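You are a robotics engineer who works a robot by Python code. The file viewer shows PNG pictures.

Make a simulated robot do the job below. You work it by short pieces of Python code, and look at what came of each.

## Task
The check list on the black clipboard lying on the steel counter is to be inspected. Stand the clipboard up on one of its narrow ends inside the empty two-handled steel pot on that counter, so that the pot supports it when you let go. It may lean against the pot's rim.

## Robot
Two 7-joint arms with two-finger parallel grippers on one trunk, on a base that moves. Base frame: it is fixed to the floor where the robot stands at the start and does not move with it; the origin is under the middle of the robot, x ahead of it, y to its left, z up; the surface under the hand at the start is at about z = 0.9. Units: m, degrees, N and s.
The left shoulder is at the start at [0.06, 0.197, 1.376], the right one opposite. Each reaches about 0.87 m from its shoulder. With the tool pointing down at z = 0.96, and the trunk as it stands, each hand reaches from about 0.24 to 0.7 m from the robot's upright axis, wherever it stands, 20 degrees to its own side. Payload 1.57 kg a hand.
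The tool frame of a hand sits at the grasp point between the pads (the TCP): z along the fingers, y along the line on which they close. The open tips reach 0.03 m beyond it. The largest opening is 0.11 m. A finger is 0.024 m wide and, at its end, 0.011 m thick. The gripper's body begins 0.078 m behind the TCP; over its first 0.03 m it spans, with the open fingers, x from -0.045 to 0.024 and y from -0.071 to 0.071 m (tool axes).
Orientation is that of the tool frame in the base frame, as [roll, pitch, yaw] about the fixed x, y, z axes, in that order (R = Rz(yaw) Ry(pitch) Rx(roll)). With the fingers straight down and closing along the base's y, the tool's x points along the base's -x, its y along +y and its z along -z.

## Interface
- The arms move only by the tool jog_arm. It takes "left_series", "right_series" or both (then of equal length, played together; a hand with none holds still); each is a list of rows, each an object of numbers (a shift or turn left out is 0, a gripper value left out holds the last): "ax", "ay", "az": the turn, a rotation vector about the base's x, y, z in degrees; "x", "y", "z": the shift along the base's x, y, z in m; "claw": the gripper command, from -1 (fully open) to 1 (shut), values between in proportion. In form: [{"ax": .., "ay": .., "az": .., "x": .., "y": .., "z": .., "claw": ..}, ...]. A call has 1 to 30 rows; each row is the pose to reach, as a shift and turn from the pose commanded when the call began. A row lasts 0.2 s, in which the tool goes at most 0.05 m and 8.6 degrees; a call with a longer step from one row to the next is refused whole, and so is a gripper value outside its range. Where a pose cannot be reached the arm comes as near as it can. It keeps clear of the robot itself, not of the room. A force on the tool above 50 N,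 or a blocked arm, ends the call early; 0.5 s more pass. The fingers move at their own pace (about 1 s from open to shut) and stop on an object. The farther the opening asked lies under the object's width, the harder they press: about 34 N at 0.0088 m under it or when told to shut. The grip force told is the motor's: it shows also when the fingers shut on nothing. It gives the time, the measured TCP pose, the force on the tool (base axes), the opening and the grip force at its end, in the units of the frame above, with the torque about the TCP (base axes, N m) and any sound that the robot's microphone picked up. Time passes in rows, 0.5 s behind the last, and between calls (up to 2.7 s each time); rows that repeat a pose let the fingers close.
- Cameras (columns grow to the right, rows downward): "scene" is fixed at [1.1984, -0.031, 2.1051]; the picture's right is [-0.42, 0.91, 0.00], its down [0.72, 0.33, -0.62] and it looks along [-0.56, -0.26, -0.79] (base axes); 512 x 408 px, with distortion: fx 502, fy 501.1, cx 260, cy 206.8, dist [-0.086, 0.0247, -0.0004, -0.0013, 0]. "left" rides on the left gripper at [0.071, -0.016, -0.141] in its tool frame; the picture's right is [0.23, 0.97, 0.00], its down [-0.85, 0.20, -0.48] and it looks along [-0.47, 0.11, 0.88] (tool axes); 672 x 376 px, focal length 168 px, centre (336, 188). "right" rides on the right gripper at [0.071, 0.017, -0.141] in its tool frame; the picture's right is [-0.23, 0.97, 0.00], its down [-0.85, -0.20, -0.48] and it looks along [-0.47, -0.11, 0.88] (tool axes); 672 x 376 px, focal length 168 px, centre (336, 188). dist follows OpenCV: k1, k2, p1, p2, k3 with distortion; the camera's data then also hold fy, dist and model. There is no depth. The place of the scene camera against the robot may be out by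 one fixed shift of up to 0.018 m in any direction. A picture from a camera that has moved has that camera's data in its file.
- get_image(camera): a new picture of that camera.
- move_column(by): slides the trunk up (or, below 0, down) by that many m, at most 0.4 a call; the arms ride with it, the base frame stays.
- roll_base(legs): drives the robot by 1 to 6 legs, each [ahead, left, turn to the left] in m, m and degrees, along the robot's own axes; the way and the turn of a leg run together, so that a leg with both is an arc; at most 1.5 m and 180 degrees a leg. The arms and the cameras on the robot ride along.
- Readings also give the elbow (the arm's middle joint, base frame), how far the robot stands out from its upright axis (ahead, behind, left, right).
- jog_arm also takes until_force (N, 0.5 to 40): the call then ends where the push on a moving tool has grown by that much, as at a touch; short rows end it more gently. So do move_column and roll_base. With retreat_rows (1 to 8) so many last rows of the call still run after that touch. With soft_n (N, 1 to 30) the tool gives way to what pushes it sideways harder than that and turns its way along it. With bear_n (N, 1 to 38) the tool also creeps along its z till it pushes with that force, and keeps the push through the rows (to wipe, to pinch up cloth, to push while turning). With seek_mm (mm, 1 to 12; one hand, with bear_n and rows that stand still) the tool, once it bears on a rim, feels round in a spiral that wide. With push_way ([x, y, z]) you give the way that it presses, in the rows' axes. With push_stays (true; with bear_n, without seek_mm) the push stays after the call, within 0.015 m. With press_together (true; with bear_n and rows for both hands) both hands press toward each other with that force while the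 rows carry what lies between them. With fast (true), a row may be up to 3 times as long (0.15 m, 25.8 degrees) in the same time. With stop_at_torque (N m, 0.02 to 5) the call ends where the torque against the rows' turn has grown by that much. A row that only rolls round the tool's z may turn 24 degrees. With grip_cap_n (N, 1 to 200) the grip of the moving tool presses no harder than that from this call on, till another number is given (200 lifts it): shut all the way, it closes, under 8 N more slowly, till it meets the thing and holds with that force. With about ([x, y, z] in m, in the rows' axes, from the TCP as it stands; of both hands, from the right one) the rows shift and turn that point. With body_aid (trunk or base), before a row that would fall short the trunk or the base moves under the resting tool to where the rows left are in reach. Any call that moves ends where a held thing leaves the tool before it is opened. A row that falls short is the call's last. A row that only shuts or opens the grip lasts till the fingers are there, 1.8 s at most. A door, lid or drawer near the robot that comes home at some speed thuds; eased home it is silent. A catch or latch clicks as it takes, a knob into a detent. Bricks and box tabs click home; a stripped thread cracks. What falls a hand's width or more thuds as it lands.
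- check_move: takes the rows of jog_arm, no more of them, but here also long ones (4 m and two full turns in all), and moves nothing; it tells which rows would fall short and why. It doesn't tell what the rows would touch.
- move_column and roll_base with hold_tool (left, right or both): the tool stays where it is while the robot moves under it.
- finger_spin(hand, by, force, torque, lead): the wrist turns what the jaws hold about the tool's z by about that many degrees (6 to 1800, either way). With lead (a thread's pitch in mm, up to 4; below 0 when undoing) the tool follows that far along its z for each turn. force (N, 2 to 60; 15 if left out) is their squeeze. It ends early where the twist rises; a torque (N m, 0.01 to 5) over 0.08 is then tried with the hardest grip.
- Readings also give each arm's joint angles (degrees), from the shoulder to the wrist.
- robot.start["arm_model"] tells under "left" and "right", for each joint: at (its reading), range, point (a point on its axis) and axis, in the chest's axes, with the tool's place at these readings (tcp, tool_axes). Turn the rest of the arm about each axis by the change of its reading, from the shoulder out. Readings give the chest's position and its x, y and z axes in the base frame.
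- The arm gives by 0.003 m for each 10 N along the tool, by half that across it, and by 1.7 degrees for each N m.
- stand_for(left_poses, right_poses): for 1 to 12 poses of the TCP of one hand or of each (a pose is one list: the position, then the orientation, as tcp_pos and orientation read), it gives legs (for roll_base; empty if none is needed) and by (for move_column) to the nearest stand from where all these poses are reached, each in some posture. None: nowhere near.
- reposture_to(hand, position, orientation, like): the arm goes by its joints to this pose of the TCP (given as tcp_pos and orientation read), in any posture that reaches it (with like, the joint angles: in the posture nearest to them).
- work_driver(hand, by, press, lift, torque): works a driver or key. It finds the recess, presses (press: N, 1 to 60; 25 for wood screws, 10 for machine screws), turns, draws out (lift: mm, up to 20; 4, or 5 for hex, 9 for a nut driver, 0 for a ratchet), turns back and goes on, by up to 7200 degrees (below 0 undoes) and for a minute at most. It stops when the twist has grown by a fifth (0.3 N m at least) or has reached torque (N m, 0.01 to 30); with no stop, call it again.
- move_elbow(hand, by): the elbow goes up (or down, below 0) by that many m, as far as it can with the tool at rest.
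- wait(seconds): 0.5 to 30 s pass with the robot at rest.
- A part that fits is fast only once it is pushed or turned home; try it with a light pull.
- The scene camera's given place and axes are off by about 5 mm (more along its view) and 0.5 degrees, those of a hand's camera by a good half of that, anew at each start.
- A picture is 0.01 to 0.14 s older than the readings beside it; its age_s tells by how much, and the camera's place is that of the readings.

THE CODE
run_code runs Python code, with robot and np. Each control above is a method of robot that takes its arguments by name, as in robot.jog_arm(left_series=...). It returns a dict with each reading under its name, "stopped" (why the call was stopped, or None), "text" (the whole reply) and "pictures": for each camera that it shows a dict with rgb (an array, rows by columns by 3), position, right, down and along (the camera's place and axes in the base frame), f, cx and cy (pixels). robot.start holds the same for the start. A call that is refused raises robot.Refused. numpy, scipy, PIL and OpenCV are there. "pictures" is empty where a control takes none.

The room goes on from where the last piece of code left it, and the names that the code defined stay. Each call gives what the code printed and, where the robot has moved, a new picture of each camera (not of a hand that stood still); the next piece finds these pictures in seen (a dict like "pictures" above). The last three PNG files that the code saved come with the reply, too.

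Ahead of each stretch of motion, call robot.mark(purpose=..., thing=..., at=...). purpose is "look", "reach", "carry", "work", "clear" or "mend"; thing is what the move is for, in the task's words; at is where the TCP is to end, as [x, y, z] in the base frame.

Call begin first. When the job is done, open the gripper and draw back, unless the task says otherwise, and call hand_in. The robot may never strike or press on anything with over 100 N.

Request:
begin()

```text
The code runs in /workdir/runs/start0.
clock: 0.0
left_tcp_pos: [0.4507, -0.0082, 1.3512]
left_orientation: [179.9, 0.0, -179.9]
left_force: [-0.2, -0.3, 1.0]
left_moment: [0.01, -0.01, 0.02]
left_width: 0.1102
left_grip_force: 0.1
left_joint angles: [-29.2, 18.8, -2.0, 89.3, 0.7, 71.8, 27.1]
left_elbow: [0.1762, 0.1359, 1.6602]
right_tcp_pos: [0.2967, -0.418, 1.3278]
right_orientation: [179.9, -0.2, 180.0]
right_force: [0.6, 0.3, -0.4]
right_moment: [0.0, 0.01, -0.03]
right_width: 0.1099
right_grip_force: 0.1
right_joint angles: [4.8, -1.1, -37.6, 118.8, -0.8, 62.1, -42.0]
right_elbow: [0.0815, -0.2175, 1.6863]
trunk travel left (down, up): [-0.871, 0.119]
robot x, y, heading: [0.0007, 0.0016, -0.3]
stands out: [0.5, 0.29, 0.287, 0.488]
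chest position: [0.0019, -0.0015, 1.3732]
chest axes: [[1.0, 0.0, -0.0015], [0.0, 1.0, 0.0013], [0.0015, -0.0013, 1.0]]
at 0 s; pictures: scene, right, left
```

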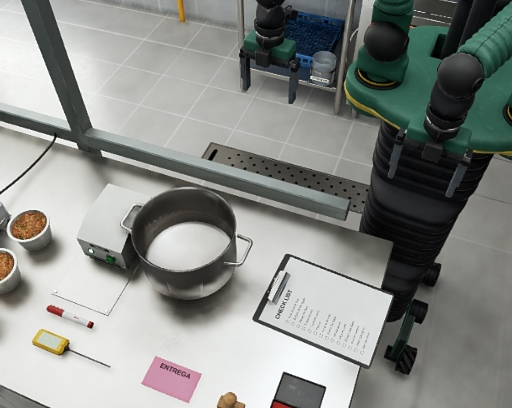

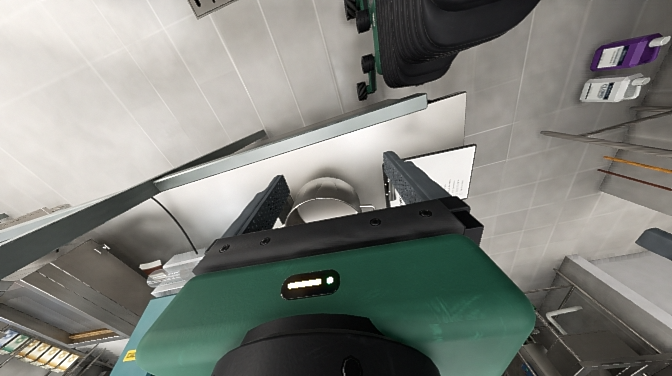

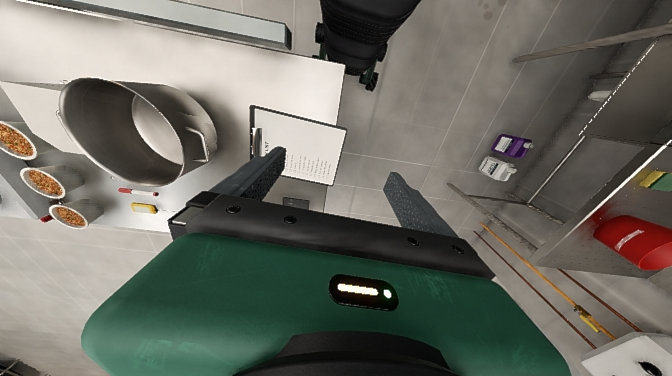

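```python
from PIL import Image
import cv2, json
S=robot.start
print(S.keys())
for k,p in S['pictures'].items():
    print(k,{a:(b if a!='rgb' else b.shape) for a,b in p.items()})
print(S['arm_model'])
def up(p,name,box=None,s=3):
    im=Image.fromarray(p['rgb'])
    if box: im=im.crop(box)
    im=im.resize((int(im.width*s),int(im.height*s)),Image.BICUBIC); im.save(name)
P0=S['pictures']
up(P0['scene'],'s.png',s=3); up(P0['left'],'l.png',s=2.5); up(P0['right'],'r.png',s=2.5)
```

```text
dict_keys(['stopped', 'text', 'clock', 'left_tcp_pos', 'left_orientation', 'left_force', 'left_moment', 'left_width', 'left_grip_force', 'left_joint angles', 'left_elbow', 'right_tcp_pos', 'right_orientation', 'right_force', 'right_moment', 'right_width', 'right_grip_force', 'right_joint angles', 'right_elbow', 'trunk travel left (down, up)', 'robot x, y, heading', 'stands out', 'chest position', 'chest axes', 'pictures', 'arm_model'])
scene {'position': array([ 1.1984, -0.031 ,  2.1051]), 'right': array([-0.416 ,  0.9093,  0.    ]), 'down': array([ 0.7153,  0.3273, -0.6175]), 'along': array([-0.5615, -0.2569, -0.7866]), 'f': 502.0, 'cx': 260.0, 'cy': 206.8, 'fy': 501.1, 'dist': array([-0.086 ,  0.0247, -0.0004, -0.0013,  0.    ]), 'model': 'radial', 'age_s': 0.113, 'rgb': (408, 512, 3)}
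right {'position': array([ 0.2258, -0.3998,  1.4683]), 'right': array([0.2277, 0.9737, 0.0016]), 'down': array([ 0.8555, -0.2009,  0.4773]), 'along': array([ 0.465 , -0.1073, -0.8787]), 'f': 167.7, 'cx': 336.0, 'cy': 188.0, 'age_s': 0.094, 'rgb': (376, 672, 3)}
left {'position': array([ 0.3802, -0.0245,  1.4921]), 'right': array([-0.2286,  0.9736,  0.0021]), 'down': array([0.8551, 0.1998, 0.4784]), 'along': array([ 0.4654,  0.1111, -0.8781]), 'f': 167.7, 'cx': 336.0, 'cy': 188.0, 'age_s': 0.104, 'rgb': (376, 672, 3)}
{'left': {'at': [-29.24, 18.78, -1.99, 89.35, 0.67, 71.84, 27.15], 'range': [[-129.0, 129.0], [-18.0, 155.0], [-147.0, 147.0], [2.0, 147.0], [-164.0, 164.0], [-115.0, 115.0], [-172.0, 172.0]], 'point': [[0.0581, 0.1988, -0.0992], [0.0579, 0.199, 0.0008], [0.084, 0.1844, 0.0891], [0.1746, 0.1352, 0.2837], [0.268, 0.0868, 0.2869], [0.446, -0.0045, 0.2218], [0.4461, -0.0046, 0.1518]], 'axis': [[-0.0015, 0.0013, 1.0], [0.4885, 0.8725, -0.0004], [-0.2795, 0.156, -0.9474], [0.4596, 0.8881, 0.0107], [-0.8462, 0.4341, 0.3091], [0.4564, 0.8898, -0.0005], [-0.0021, 0.0016, 1.0]], 'slides': [False, False, False, False, False, False, False], 'tcp': [0.4465, -0.0049, -0.0212], 'tool_axes': [[-1.0, 0.0001, -0.0021], [0.0001, 1.0, -0.0016], [0.0021, -0.0016, -1.0]]}, 'right': {'at': [4.79, -1.13, -37.62, 118.79, -0.77, 62.07, -42.05], 'range': [[-129.0, 129.0], [-18.0, 155.0], [-147.0, 147.0], [2.0, 147.0], [-164.0, 164.0], [-115.0, 115.0], [-172.0, 172.0]], 'point': [[0.0581, -0.1955, -0.0987], [0.0579, -0.1954, 0.0013], [0.0559, -0.1951, 0.0945], [0.0775, -0.2184, 0.3125], [0.1546, -0.2885, 0.2977], [0.2928, -0.4132, 0.1997], [0.2929, -0.4133, 0.1297]], 'axis': [[0.0015, -0.0013, -1.0], [0.0835, 0.9965, -0.0012], [-0.0211, 0.0029, 0.9998], [0.6743, 0.7383, 0.0121], [0.6571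, -0.5925, -0.466], [0.6698, 0.7426, 0.0002], [0.0021, -0.0016, -1.0]], 'slides': [False, False, False, False, False, False, False], 'tcp': [0.2933, -0.4136, -0.0433], 'tool_axes': [[-1.0, 0.0, -0.0021], [0.0, 1.0, -0.0016], [0.0021, -0.0016, -1.0]]}}
at 0 s; pictures: s.png, l.png, r.png
```

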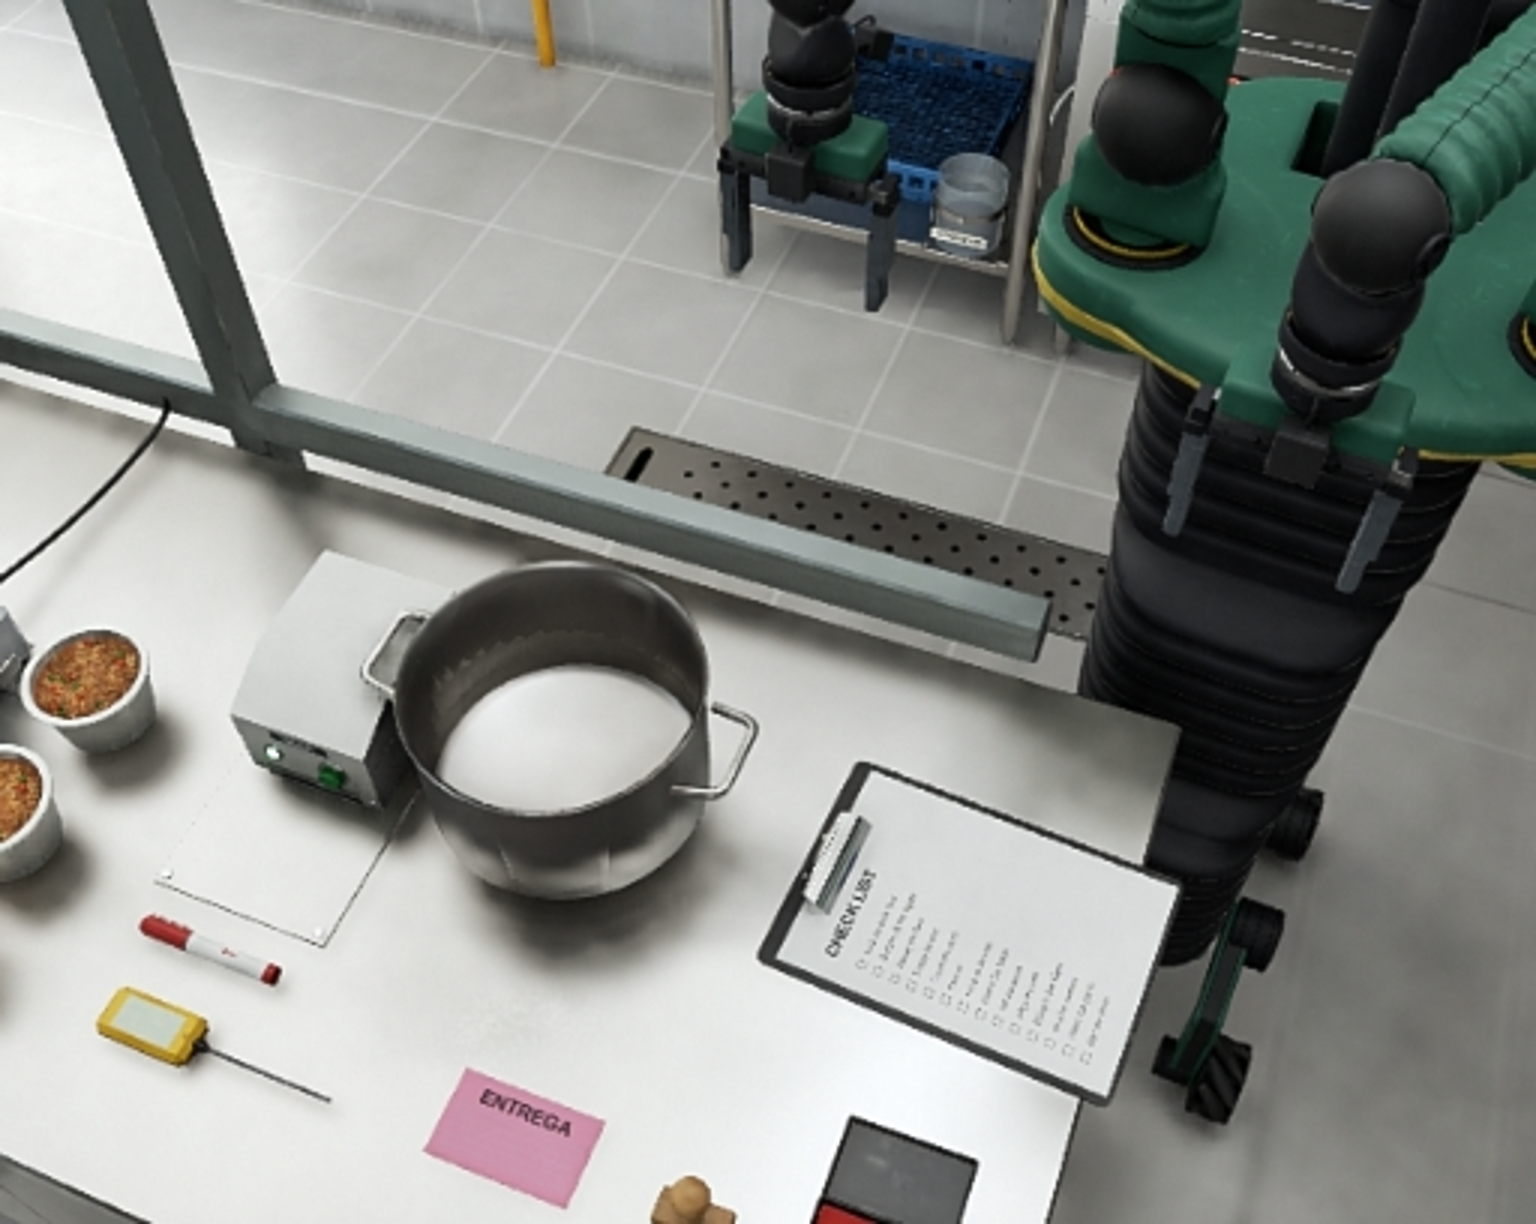

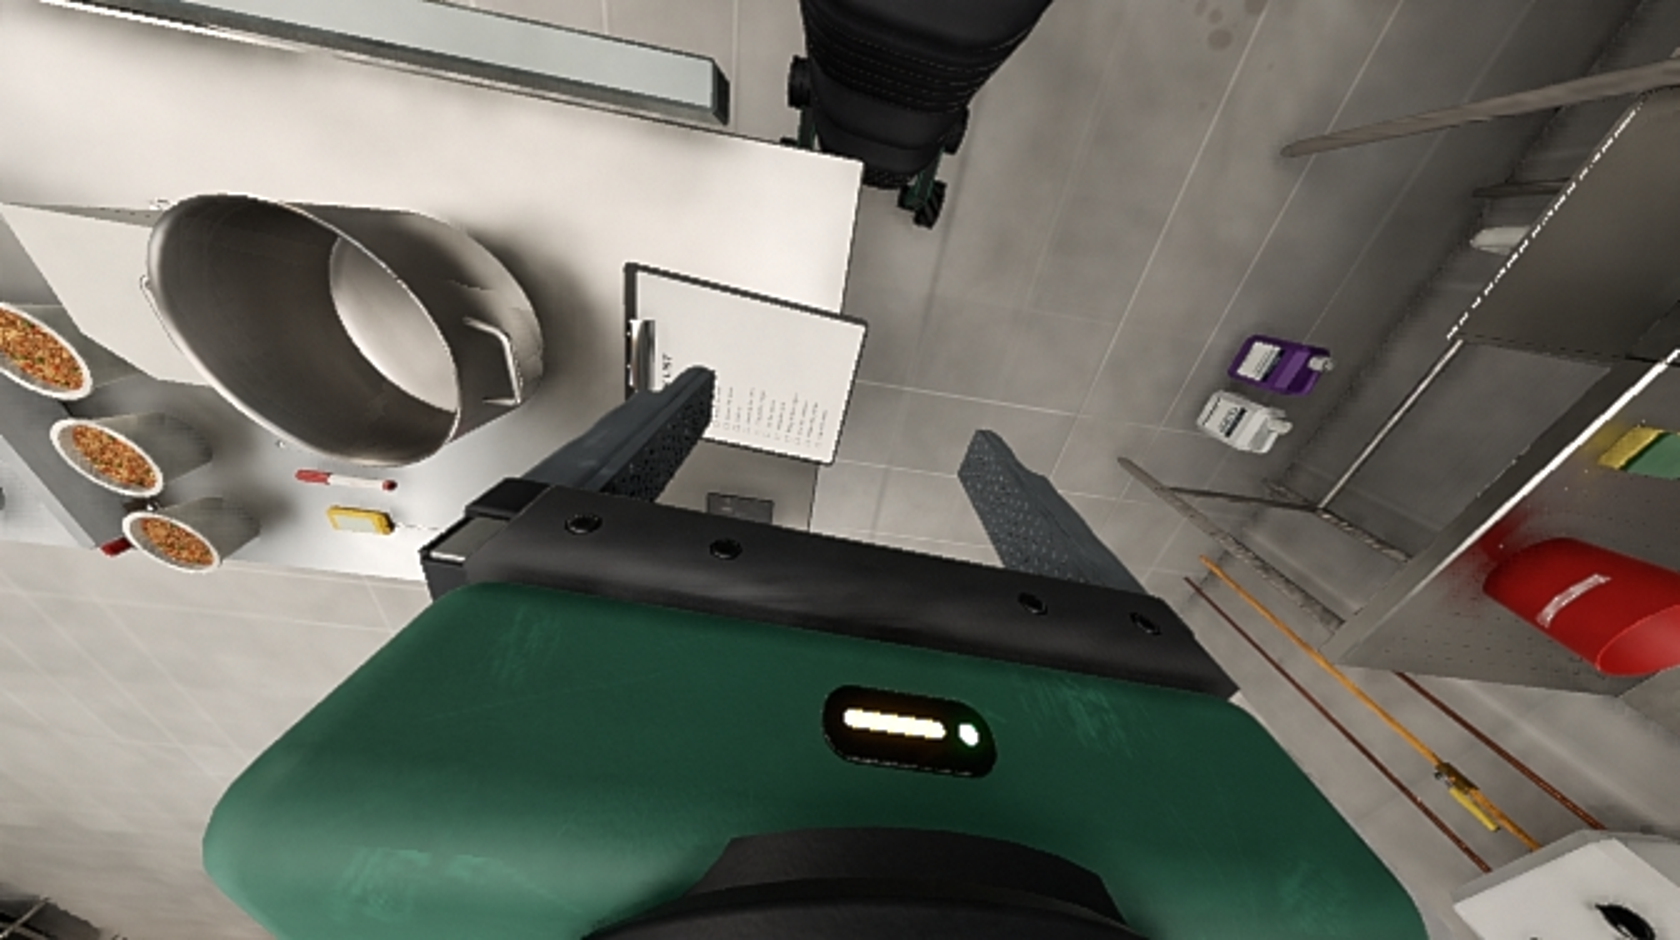

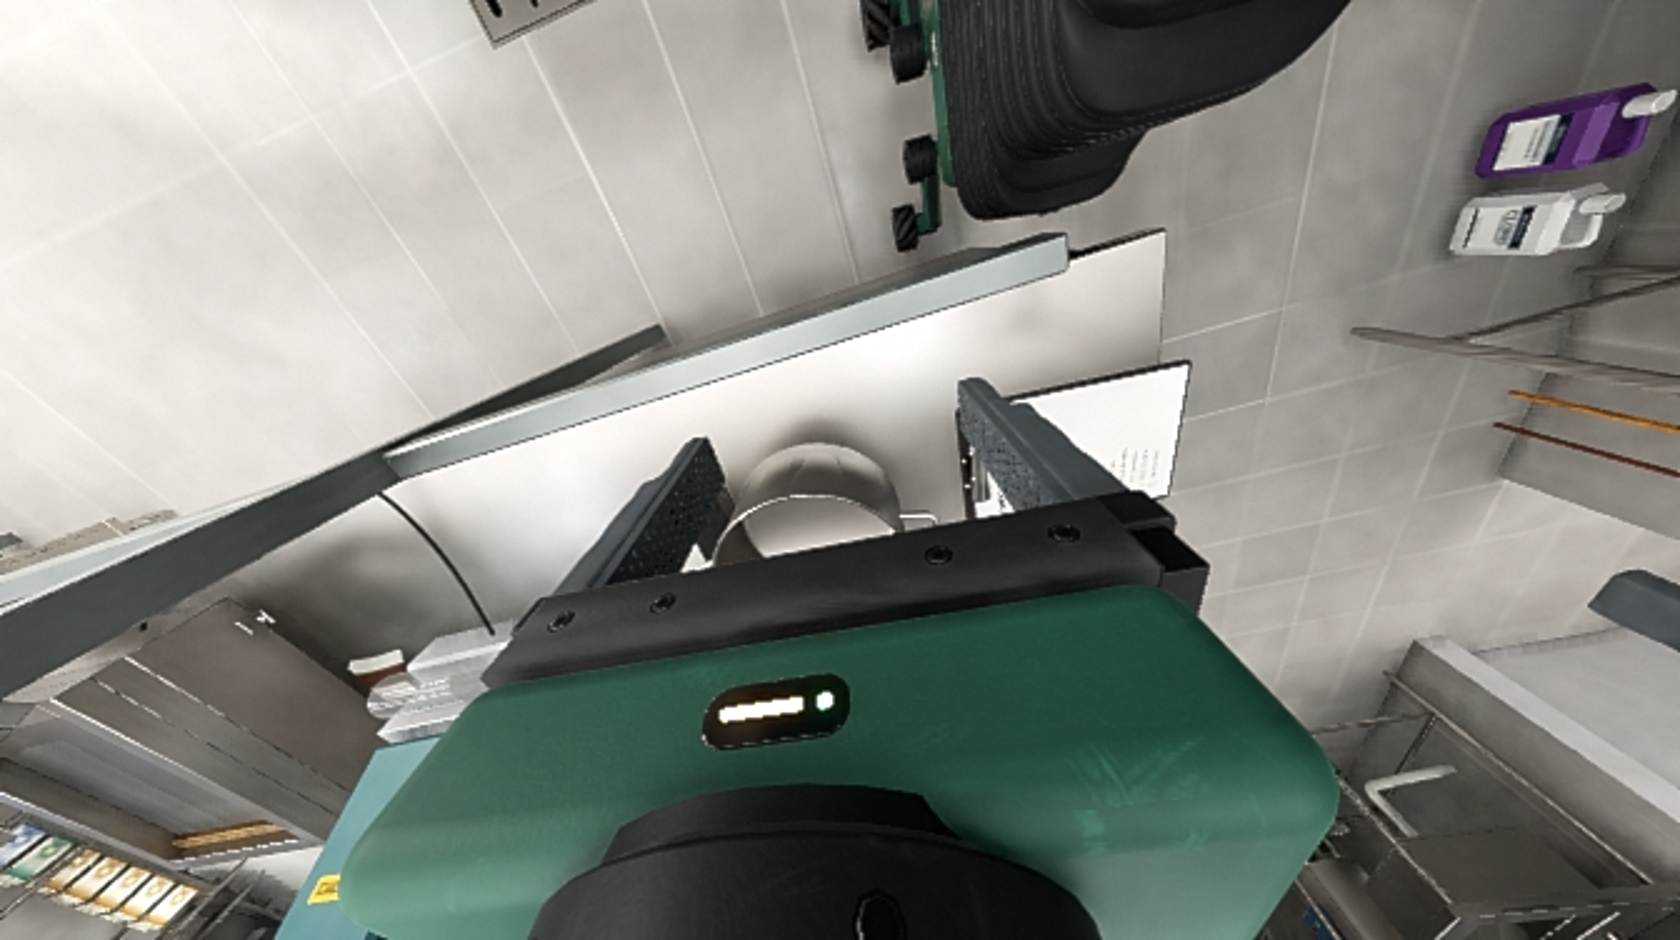

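```python
up(P0['scene'],'s.png',box=(240,230,420,400),s=8); up(P0['left'],'l.png',box=(230,50,370,220),s=8); up(P0['right'],'r.png',box=(370,80,500,220),s=8)
```

```text
at 0 s; pictures: s.png, l.png, r.png
```

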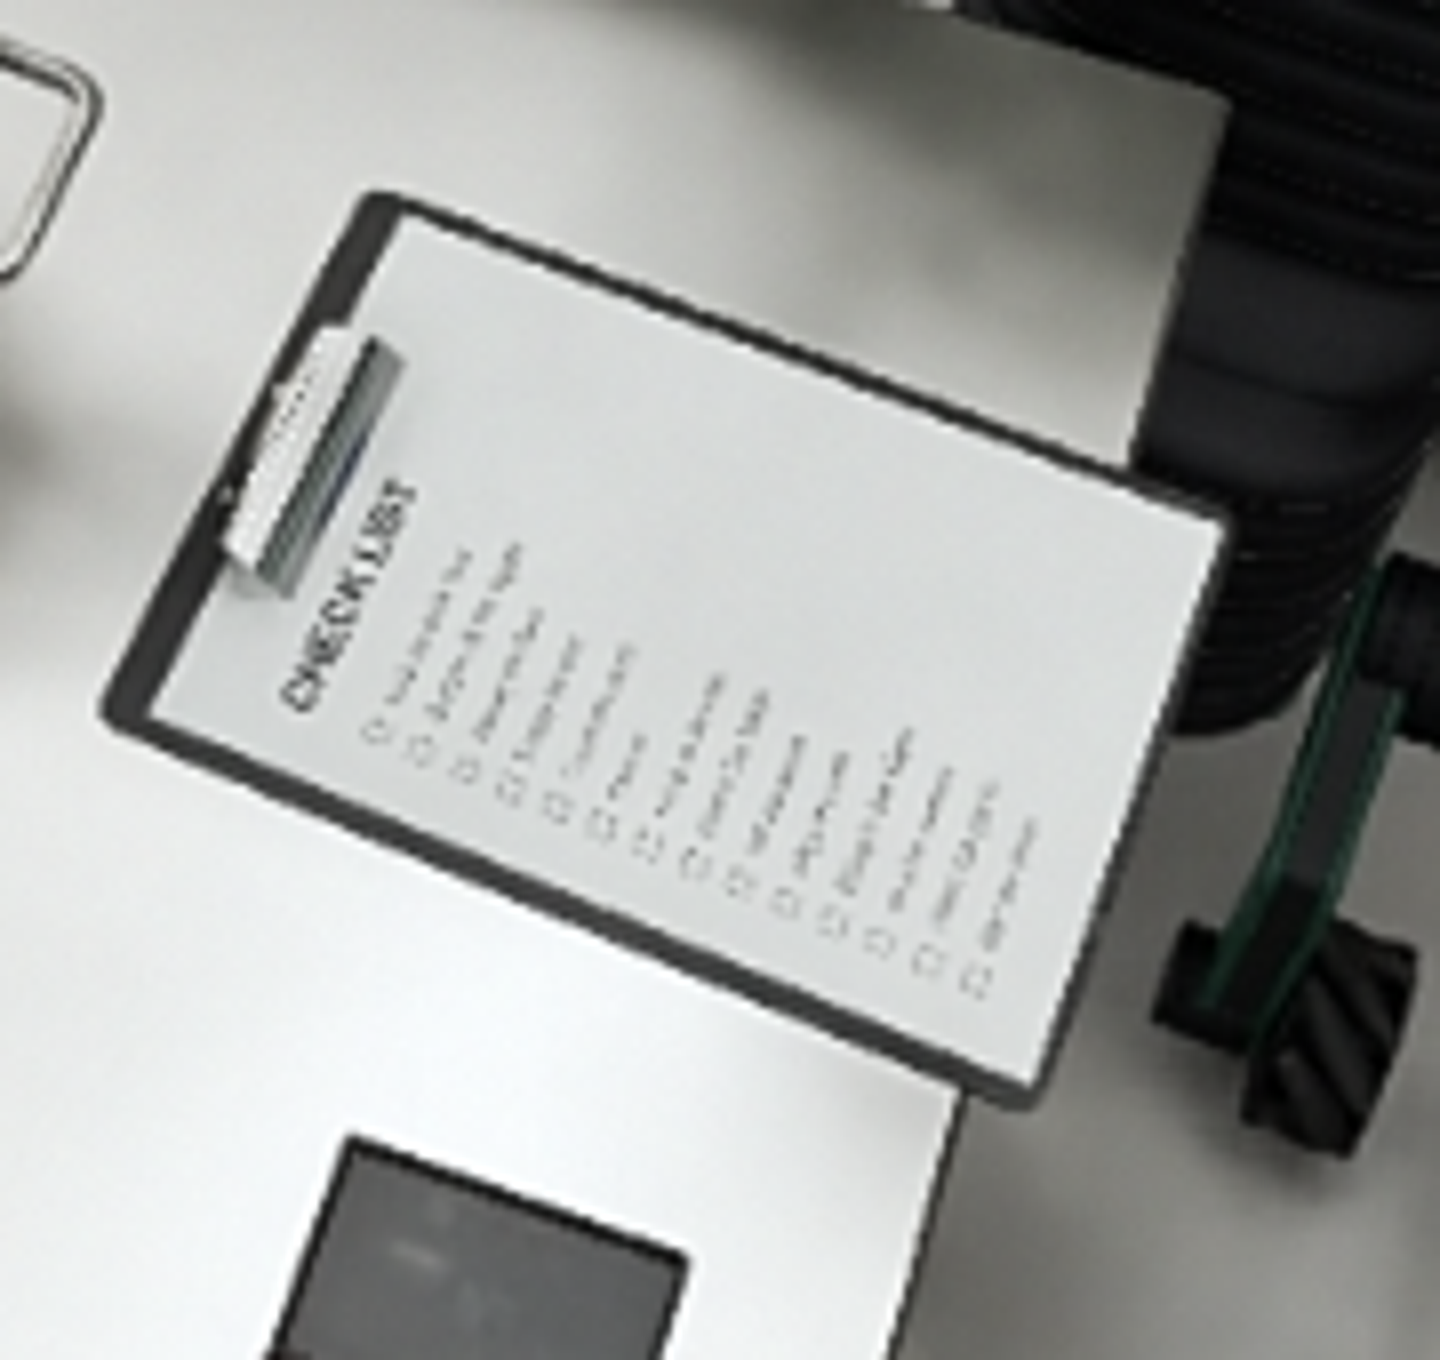

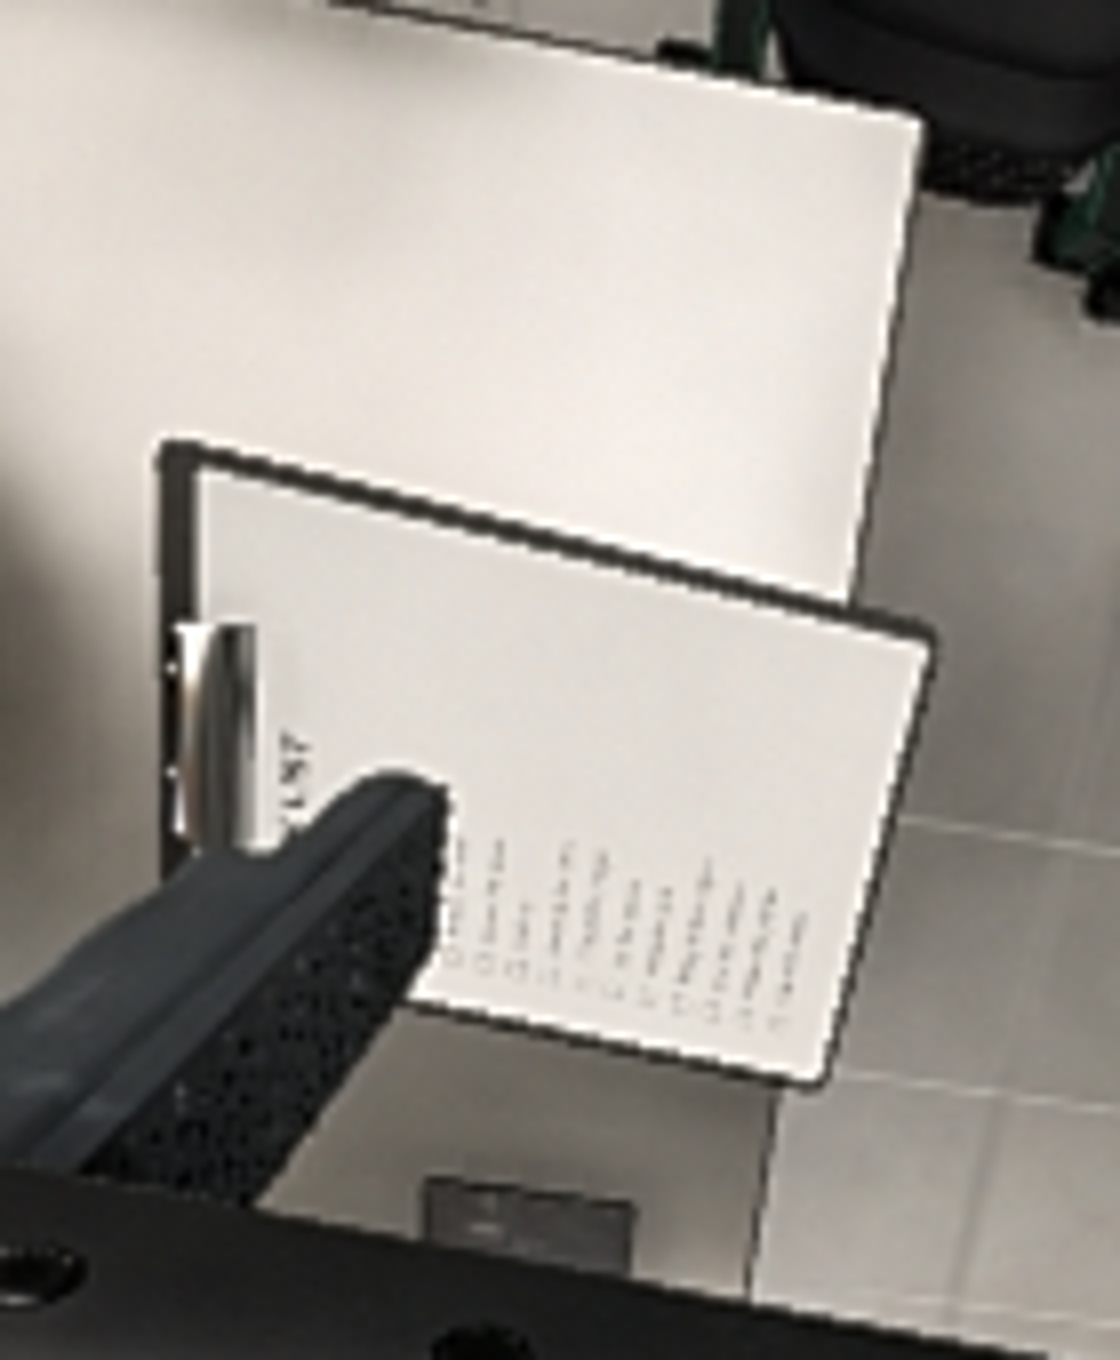

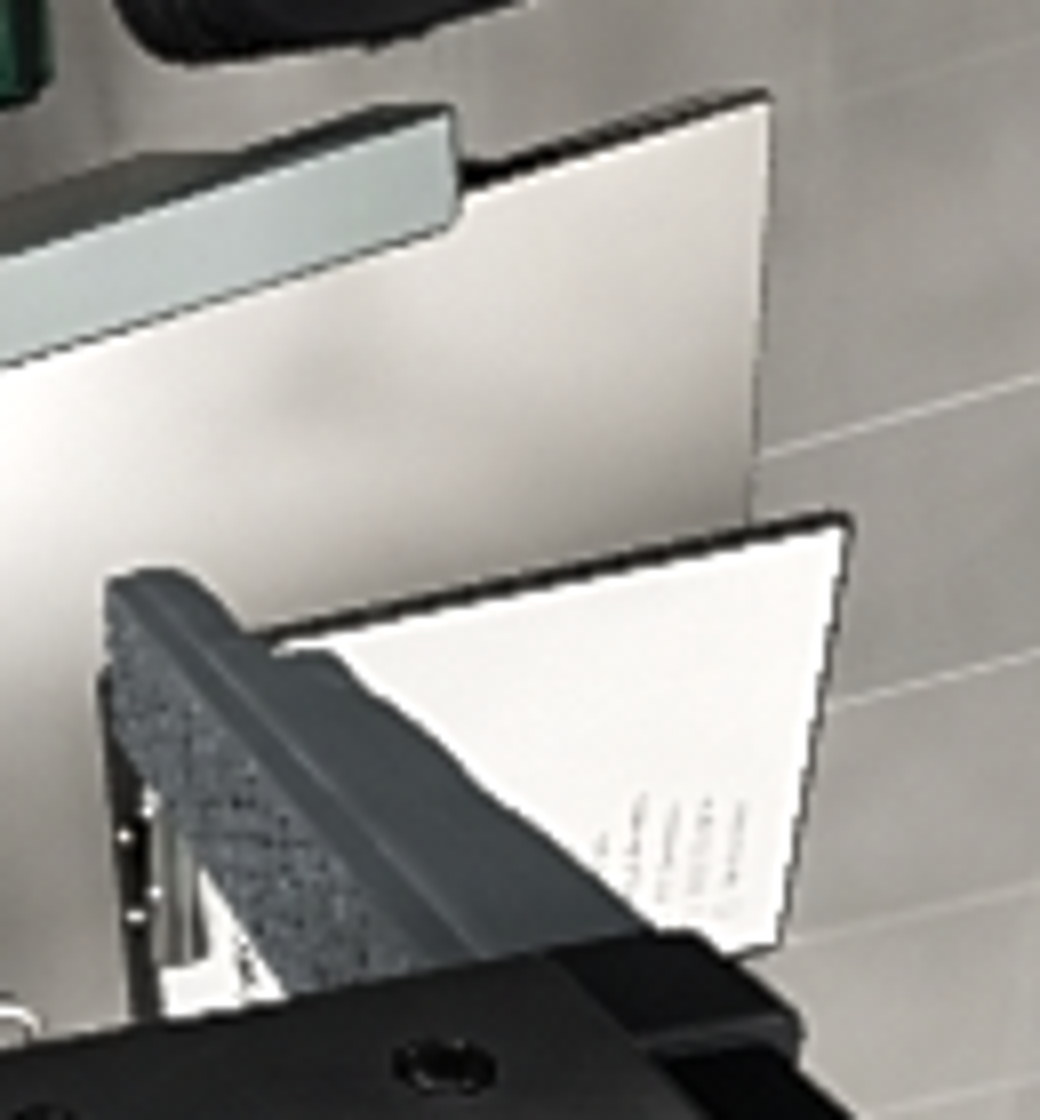

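```python
from scipy.spatial.transform import Rotation as Rot
from scipy.optimize import least_squares
np.set_printoptions(precision=4,suppress=True)
def ray(p,u,v):
    # u,v continuous pixel coords (edge origin)
    fy=p.get('fy',p['f'])
    if 'dist' in p:
        K=np.array([[p['f'],0,p['cx']],[0,fy,p['cy']],[0,0,1]])
        x,y=cv2.undistortPoints(np.array([[[u,v]]],float),K,np.array(p['dist']))[0,0]
    else: x,y=(u-p['cx'])/p['f'],(v-p['cy'])/fy
    d=x*np.array(p['right'])+y*np.array(p['down'])+np.array(p['along'])
    return np.array(p['position']),d/np.linalg.norm(d)
def proj(p,X):
    X=np.atleast_2d(X)-p['position']
    c=np.stack([X@p['right'],X@p['down'],X@p['along']],1)
    fy=p.get('fy',p['f'])
    K=np.array([[p['f'],0,p['cx']],[0,fy,p['cy']],[0,0,1]])
    return cv2.projectPoints(c,np.zeros(3),np.zeros(3),K,np.array(p.get('dist',np.zeros(5)),float))[0][:,0]
def tri(obs):
    A=np.zeros((3,3));b=np.zeros(3);rs=[]
    for p,(u,v) in obs:
        o,d=ray(p,u,v);M=np.eye(3)-np.outer(d,d);A+=M;b+=M@o;rs.append((o,M))
    X=np.linalg.solve(A,b)
    return X,[round(float(np.linalg.norm(M@(X-o))),4) for o,M in rs]
def onz(p,uv,z):
    o,d=ray(p,*uv);return o+d*(z-o[2])/d[2]
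s=lambda u,v:(P0['scene'],(240+u/8,230+v/8)); l=lambda u,v:(P0['left'],(230+u/8,50+v/8)); r=lambda u,v:(P0['right'],(370+u/8,80+v/8))
F={'counter corner':[s(1230,98),l(924,120),r(770,100)],
'paper NL':[s(1226,523),l(930,648),r(847,527)],
'paper FL':[s(1031,1088),l(820,1080),r(778,945)],
'paper NR':[s(404,212),l(198,467)],
'pad NR':[s(348,1133),l(425,1178)],'pad NL':[s(691,1254),l(636,1205)],
'edge cross N':[s(1133,467),l(851,603),r(752,523)],
'edge cross F':[s(962,1093),l(779,1088)]}
for k,o in F.items():
    print(k,*tri(o),[onz(p,uv,0.9)[:2] for p,uv in o])
    if len(o)==3: print('   hands only',*tri(o[1:]))
print('paper FR',onz(*s(147,712),0.905))
for c in [(368,183),(1243,508),(1036,1116),(94,720)]: print(onz(*s(*c),0.903))
up(P0['scene'],'s.png',box=(100,170,270,320),s=8); up(P0['left'],'l.png',box=(40,60,230,200),s=8); up(P0['right'],'r.png',box=(270,160,400,240),s=8)
```

```text
counter corner [ 0.2983 -0.0172  0.8995] [0.0028, 0.0032, 0.0059] [array([ 0.2957, -0.0157]), array([ 0.296, -0.015]), array([ 0.3023, -0.0223])]
   hands only [ 0.2992 -0.0166  0.8945] [0.0043, 0.0043]
paper NL [0.4717 0.0299 0.9063] [0.002, 0.0036, 0.0042] [array([0.4656, 0.0299]), array([0.4717, 0.0339]), array([0.4766, 0.0306])]
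   hands only [0.4747 0.033  0.8981] [0.0029, 0.0029]
paper FL [0.6843 0.0295 0.9043] [0.0016, 0.0045, 0.0039] [array([0.6815, 0.0284]), array([0.6839, 0.0337]), array([0.6911, 0.0306])]
   hands only [0.6889 0.0327 0.8976] [0.0036, 0.0036]
paper NR [ 0.4699 -0.268   0.9059] [0.0021, 0.0021] [array([ 0.4654, -0.2713]), array([ 0.4713, -0.2683])]
pad NR [ 0.783  -0.155   0.9048] [0.0031, 0.0031] [array([ 0.7809, -0.1586]), array([ 0.7863, -0.1529])]
pad NL [ 0.7747 -0.0468  0.9048] [0.003, 0.003] [array([ 0.773 , -0.0498]), array([ 0.7779, -0.044 ])]
edge cross N [ 0.4622 -0.006   0.9024] [0.0026, 0.0031, 0.0049] [array([ 0.4577, -0.0052]), array([ 0.4618, -0.0028]), array([ 0.4655, -0.0089])]
   hands only [ 0.4653 -0.0038  0.8939] [0.0029, 0.0029]
edge cross F [0.6922 0.012  0.9015] [0.0027, 0.0027] [array([0.6917, 0.0093]), array([0.693 , 0.0148])]
paper FR [ 0.6806 -0.2724  0.905 ]
[ 0.4612 -0.287   0.903 ]
[0.4595 0.0335 0.903 ]
[0.6907 0.0324 0.903 ]
[ 0.6895 -0.2873  0.903 ]
at 0 s; pictures: s.png, l.png, r.png
```

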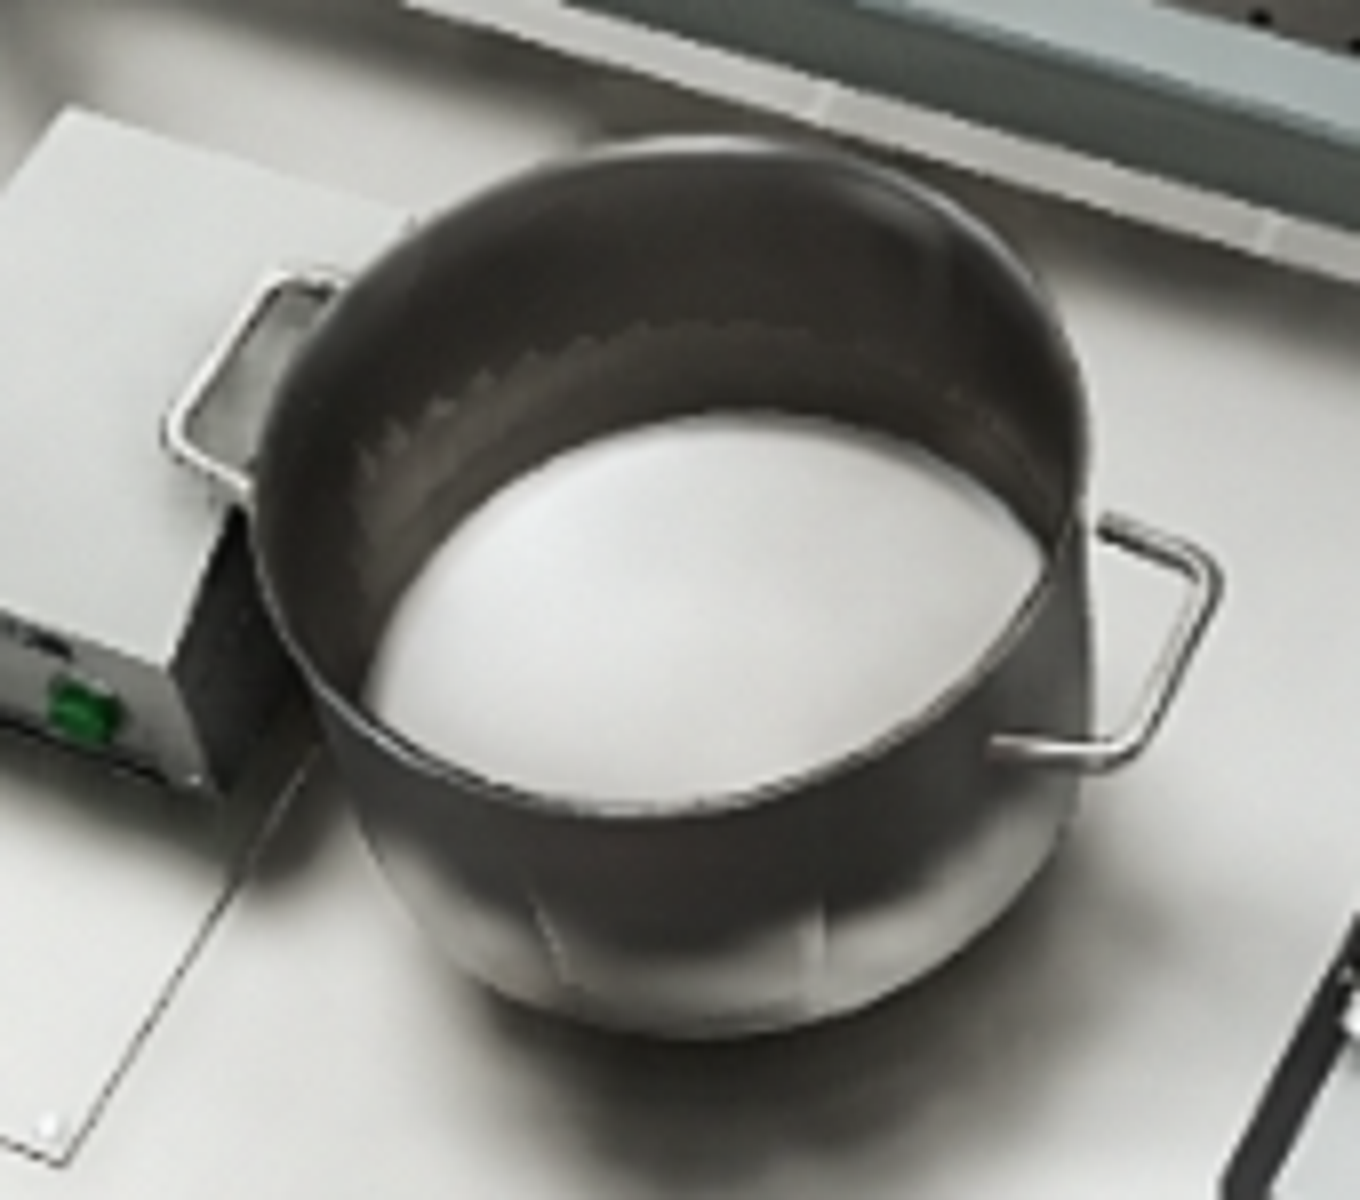

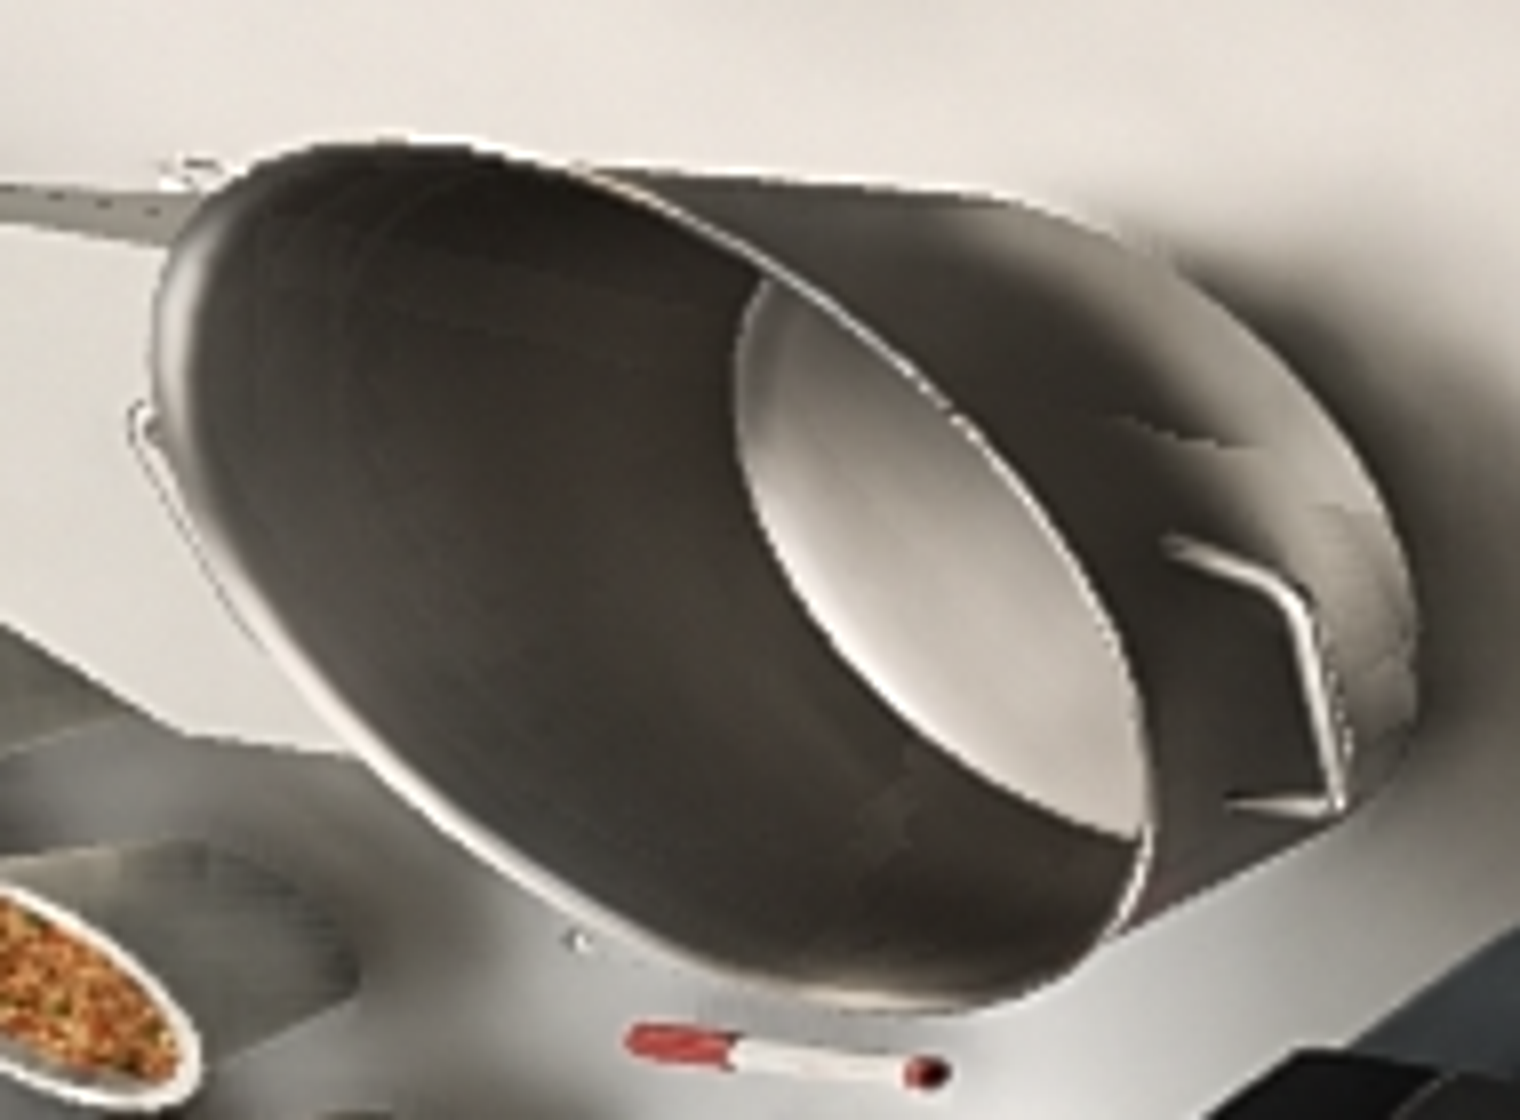

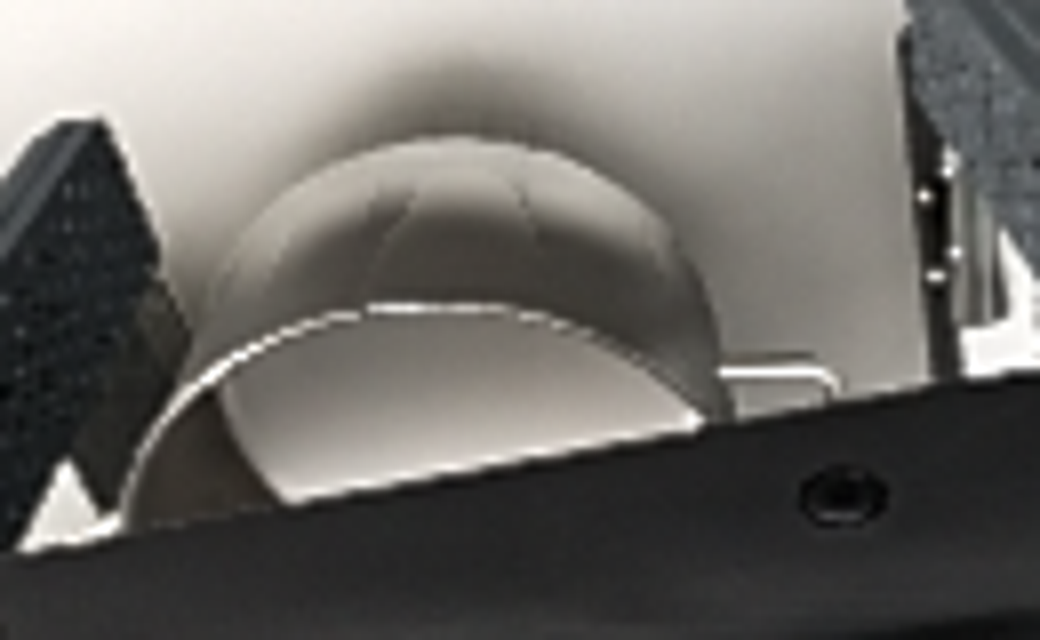

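```python
s2=lambda u,v:(P0['scene'],(100+u/8,170+v/8)); l2=lambda u,v:(P0['left'],(40+u/8,60+v/8)); r2=lambda u,v:(P0['right'],(270+u/8,160+v/8))
rim=[s2(*a) for a in [(700,135),(560,155),(420,228),(300,355),(252,500),(285,640),(400,755),(600,810),(800,785),(950,695),(1060,550),(1088,430),(1030,275),(900,175)]]+\
[l2(*a) for a in [(400,137),(260,165),(170,260),(155,360),(230,600),(380,780),(560,915),(750,990),(920,1012),(1080,960),(1150,790),(1100,610),(960,420),(780,270),(600,180)]]+\
[r2(*a) for a in [(125,500),(190,395),(300,328),(440,306),(580,328),(690,405)]]
def res(x,obs): return [np.linalg.norm(onz(p,uv,x[2])[:2]-x[:2])-x[3] for p,uv in obs]
f=least_squares(res,[0.58,-0.52,1.08,0.14],args=(rim,)); print(f.x,f.fun)
fl=[s2(*a) for a in [(365,700),(420,595),(520,490),(640,428),(760,410),(900,440),(1030,540)]]+[l2(*a) for a in [(760,285),(735,380),(765,530),(860,680),(1000,790),(1130,840)]]+[r2(*a) for a in [(220,395),(245,450),(285,500)]]
g=least_squares(res,[0.58,-0.52,0.9,0.14],args=(fl,)); print(g.x,g.fun)
print('handle',tri([s2(1210,570),l2(1300,595),r2(825,365)]),tri([s2(1120,760),l2(1342,808)]))
s3=lambda u,v:(P0['scene'],(u/3,v/3)); l3=lambda u,v:(P0['left'],(u/2.5,v/2.5)); r3=lambda u,v:(P0['right'],(u/2.5,v/2.5))
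print('rail end top near',tri([s3(1052,598),l3(713,58),r(452,108)]))
print('rail end top far',tri([s3(1045,630),l3(712,108),r(456,225)]))
print('rail/post',tri([s3(258,402),r3(400,478)]),tri([s3(278,384),r3(385,457)]))
for a in [(66,0),(155,0)]:
    o,d=ray(*((lambda t:(t[0],*t[1]))(s3(*a))))
    print([o+d*(x-o[0])/d[0] for x in (0.33,0.37,0.4)])
print('counter far', onz(*s3(0,1152),0.9), onz(*s3(150,1222),0.9))
```

```text
[ 0.5951 -0.5202  1.0619  0.1333] [ 0.0029  0.0039  0.0011  0.0006  0.0017  0.0016  0.0005 -0.0021 -0.002
 -0.0044 -0.0037 -0.0008  0.0007  0.0018 -0.0006 -0.0018 -0.0031 -0.0042
 -0.0013  0.0007  0.0027 -0.0002 -0.0002  0.0016  0.003   0.0038  0.0027
  0.0021  0.0004 -0.0029 -0.0019 -0.0004 -0.0002  0.0011 -0.0034]
[ 0.5955 -0.5168  0.9143  0.1266] [ 0.0033 -0.001   0.0004  0.0031  0.0035  0.0007 -0.0027 -0.0014 -0.0028
 -0.0023  0.001   0.001  -0.0002 -0.0012 -0.0017 -0.    ]
handle (array([ 0.5461, -0.3531,  1.0306]), [0.0027, 0.0032, 0.0007]) (array([ 0.6221, -0.3478,  1.0312]), [0.0023, 0.0023])
rail end top near (array([ 0.2668, -0.1711,  0.9829]), [0.0025, 0.0036, 0.0052])
rail end top far (array([ 0.3023, -0.1676,  0.9792]), [0.0027, 0.0028, 0.005])
rail/post (array([ 0.3606, -1.0332,  0.9835]), [0.0019, 0.0019]) (array([ 0.3291, -1.0295,  0.9841]), [0.0022, 0.0022])
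[array([ 0.33  , -1.132 ,  1.4184]), array([ 0.37  , -1.0813,  1.4501]), array([ 0.4   , -1.0432,  1.4738])]
[array([ 0.33  , -1.0197,  1.442 ]), array([ 0.37  , -0.9742,  1.4725]), array([ 0.4   , -0.94  ,  1.4954])]
counter far [ 1.105  -0.7726  0.9   ] [ 1.0956 -0.6247  0.9   ]
at 0 s; pictures: none, as the robot has not moved
```

```python
print('drain',[onz(*s3(*a),0) for a in [(632,428),(1108,555),(1085,635)]], onz(*r3(495,47),0))
print('wheel FL',onz(*s3(1215,1085),0.05),onz(*l3(928,205),0.05),'FR',onz(*r3(905,230),0.05))
print('post foot',onz(*r3(660,330),0), 'leg?',onz(*r(150,155),0))
print('chest front',[onz(*s3(*a),1.24) for a in [(1035,260),(1100,345),(1200,390),(1480,460)]])
R0=Rot.from_euler('xyz',[180,0,180],degrees=True)
def ori(a): return (Rot.from_rotvec([a,0,0],degrees=True)*R0)
def pose(p,a): return list(map(float,p))+list(map(float,ori(a).as_euler('xyz',degrees=True)))
print(robot.stand_for(left_poses=[pose([0.579,0.11,0.903],-90),pose([0.579,0.037,0.903],-90)])['text'])
print(robot.stand_for(left_poses=[pose([0.579,0.11,0.903],-90),pose([0.579,0.037,0.903],-90),pose([0.56,0.0,1.24],-14)])['text'])
print(robot.stand_for(left_poses=[pose([0.595,-0.44,1.42],-14),pose([0.595,-0.42,1.22],-14)])['text'])
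print(robot.stand_for(left_poses=[pose([0.579,0.11,0.903],-90),pose([0.579,0.037,0.903],-90),pose([0.595,-0.44,1.42],-14),pose([0.595,-0.42,1.22],-14)])['text'])
print(robot.check_move(left_series=[dict(x=0.128,y=0.118,z=-0.448,ax=-90)])['text'])
```

```text
drain [array([-0.6235, -1.1867,  0.    ]), array([-0.6966, -0.231 ,  0.    ]), array([-0.499 , -0.2136,  0.    ])] [-0.4056 -1.161   0.    ]
wheel FL [0.2365 0.206  0.05  ] [0.2298 0.2067 0.05  ] FR [ 0.2388 -0.2044  0.05  ]
post foot [ 0.3411 -1.0475  0.    ] leg? [ 0.3356 -0.0035  0.    ]
chest front [array([ 0.1055, -0.2762,  1.24  ]), array([ 0.192 , -0.1887,  1.24  ]), array([ 0.2104, -0.0954,  1.24  ]), array([0.1922, 0.1363, 1.24  ])]
legs: [[0.075, 0.075, 0.0], [0.0, 0.0, -15.0]]
by: -0.2
legs: [[0.075, 0.0, 0.0], [0.0, 0.0, -15.0]]
by: -0.2
legs: [[0.0, -0.225, 0.0], [0.0, 0.0, -60.0]]
by: 0.1
legs: None
by: None
left hand would fall short: row 1 (row 1: the arm is stretched; short by 0.072 m and 13.0 degrees; the last pose is in reach with the trunk moved by -0.3 m; with body_aid the robot looks for a place from which the rows are in reach)
at 0 s; pictures: scene
```

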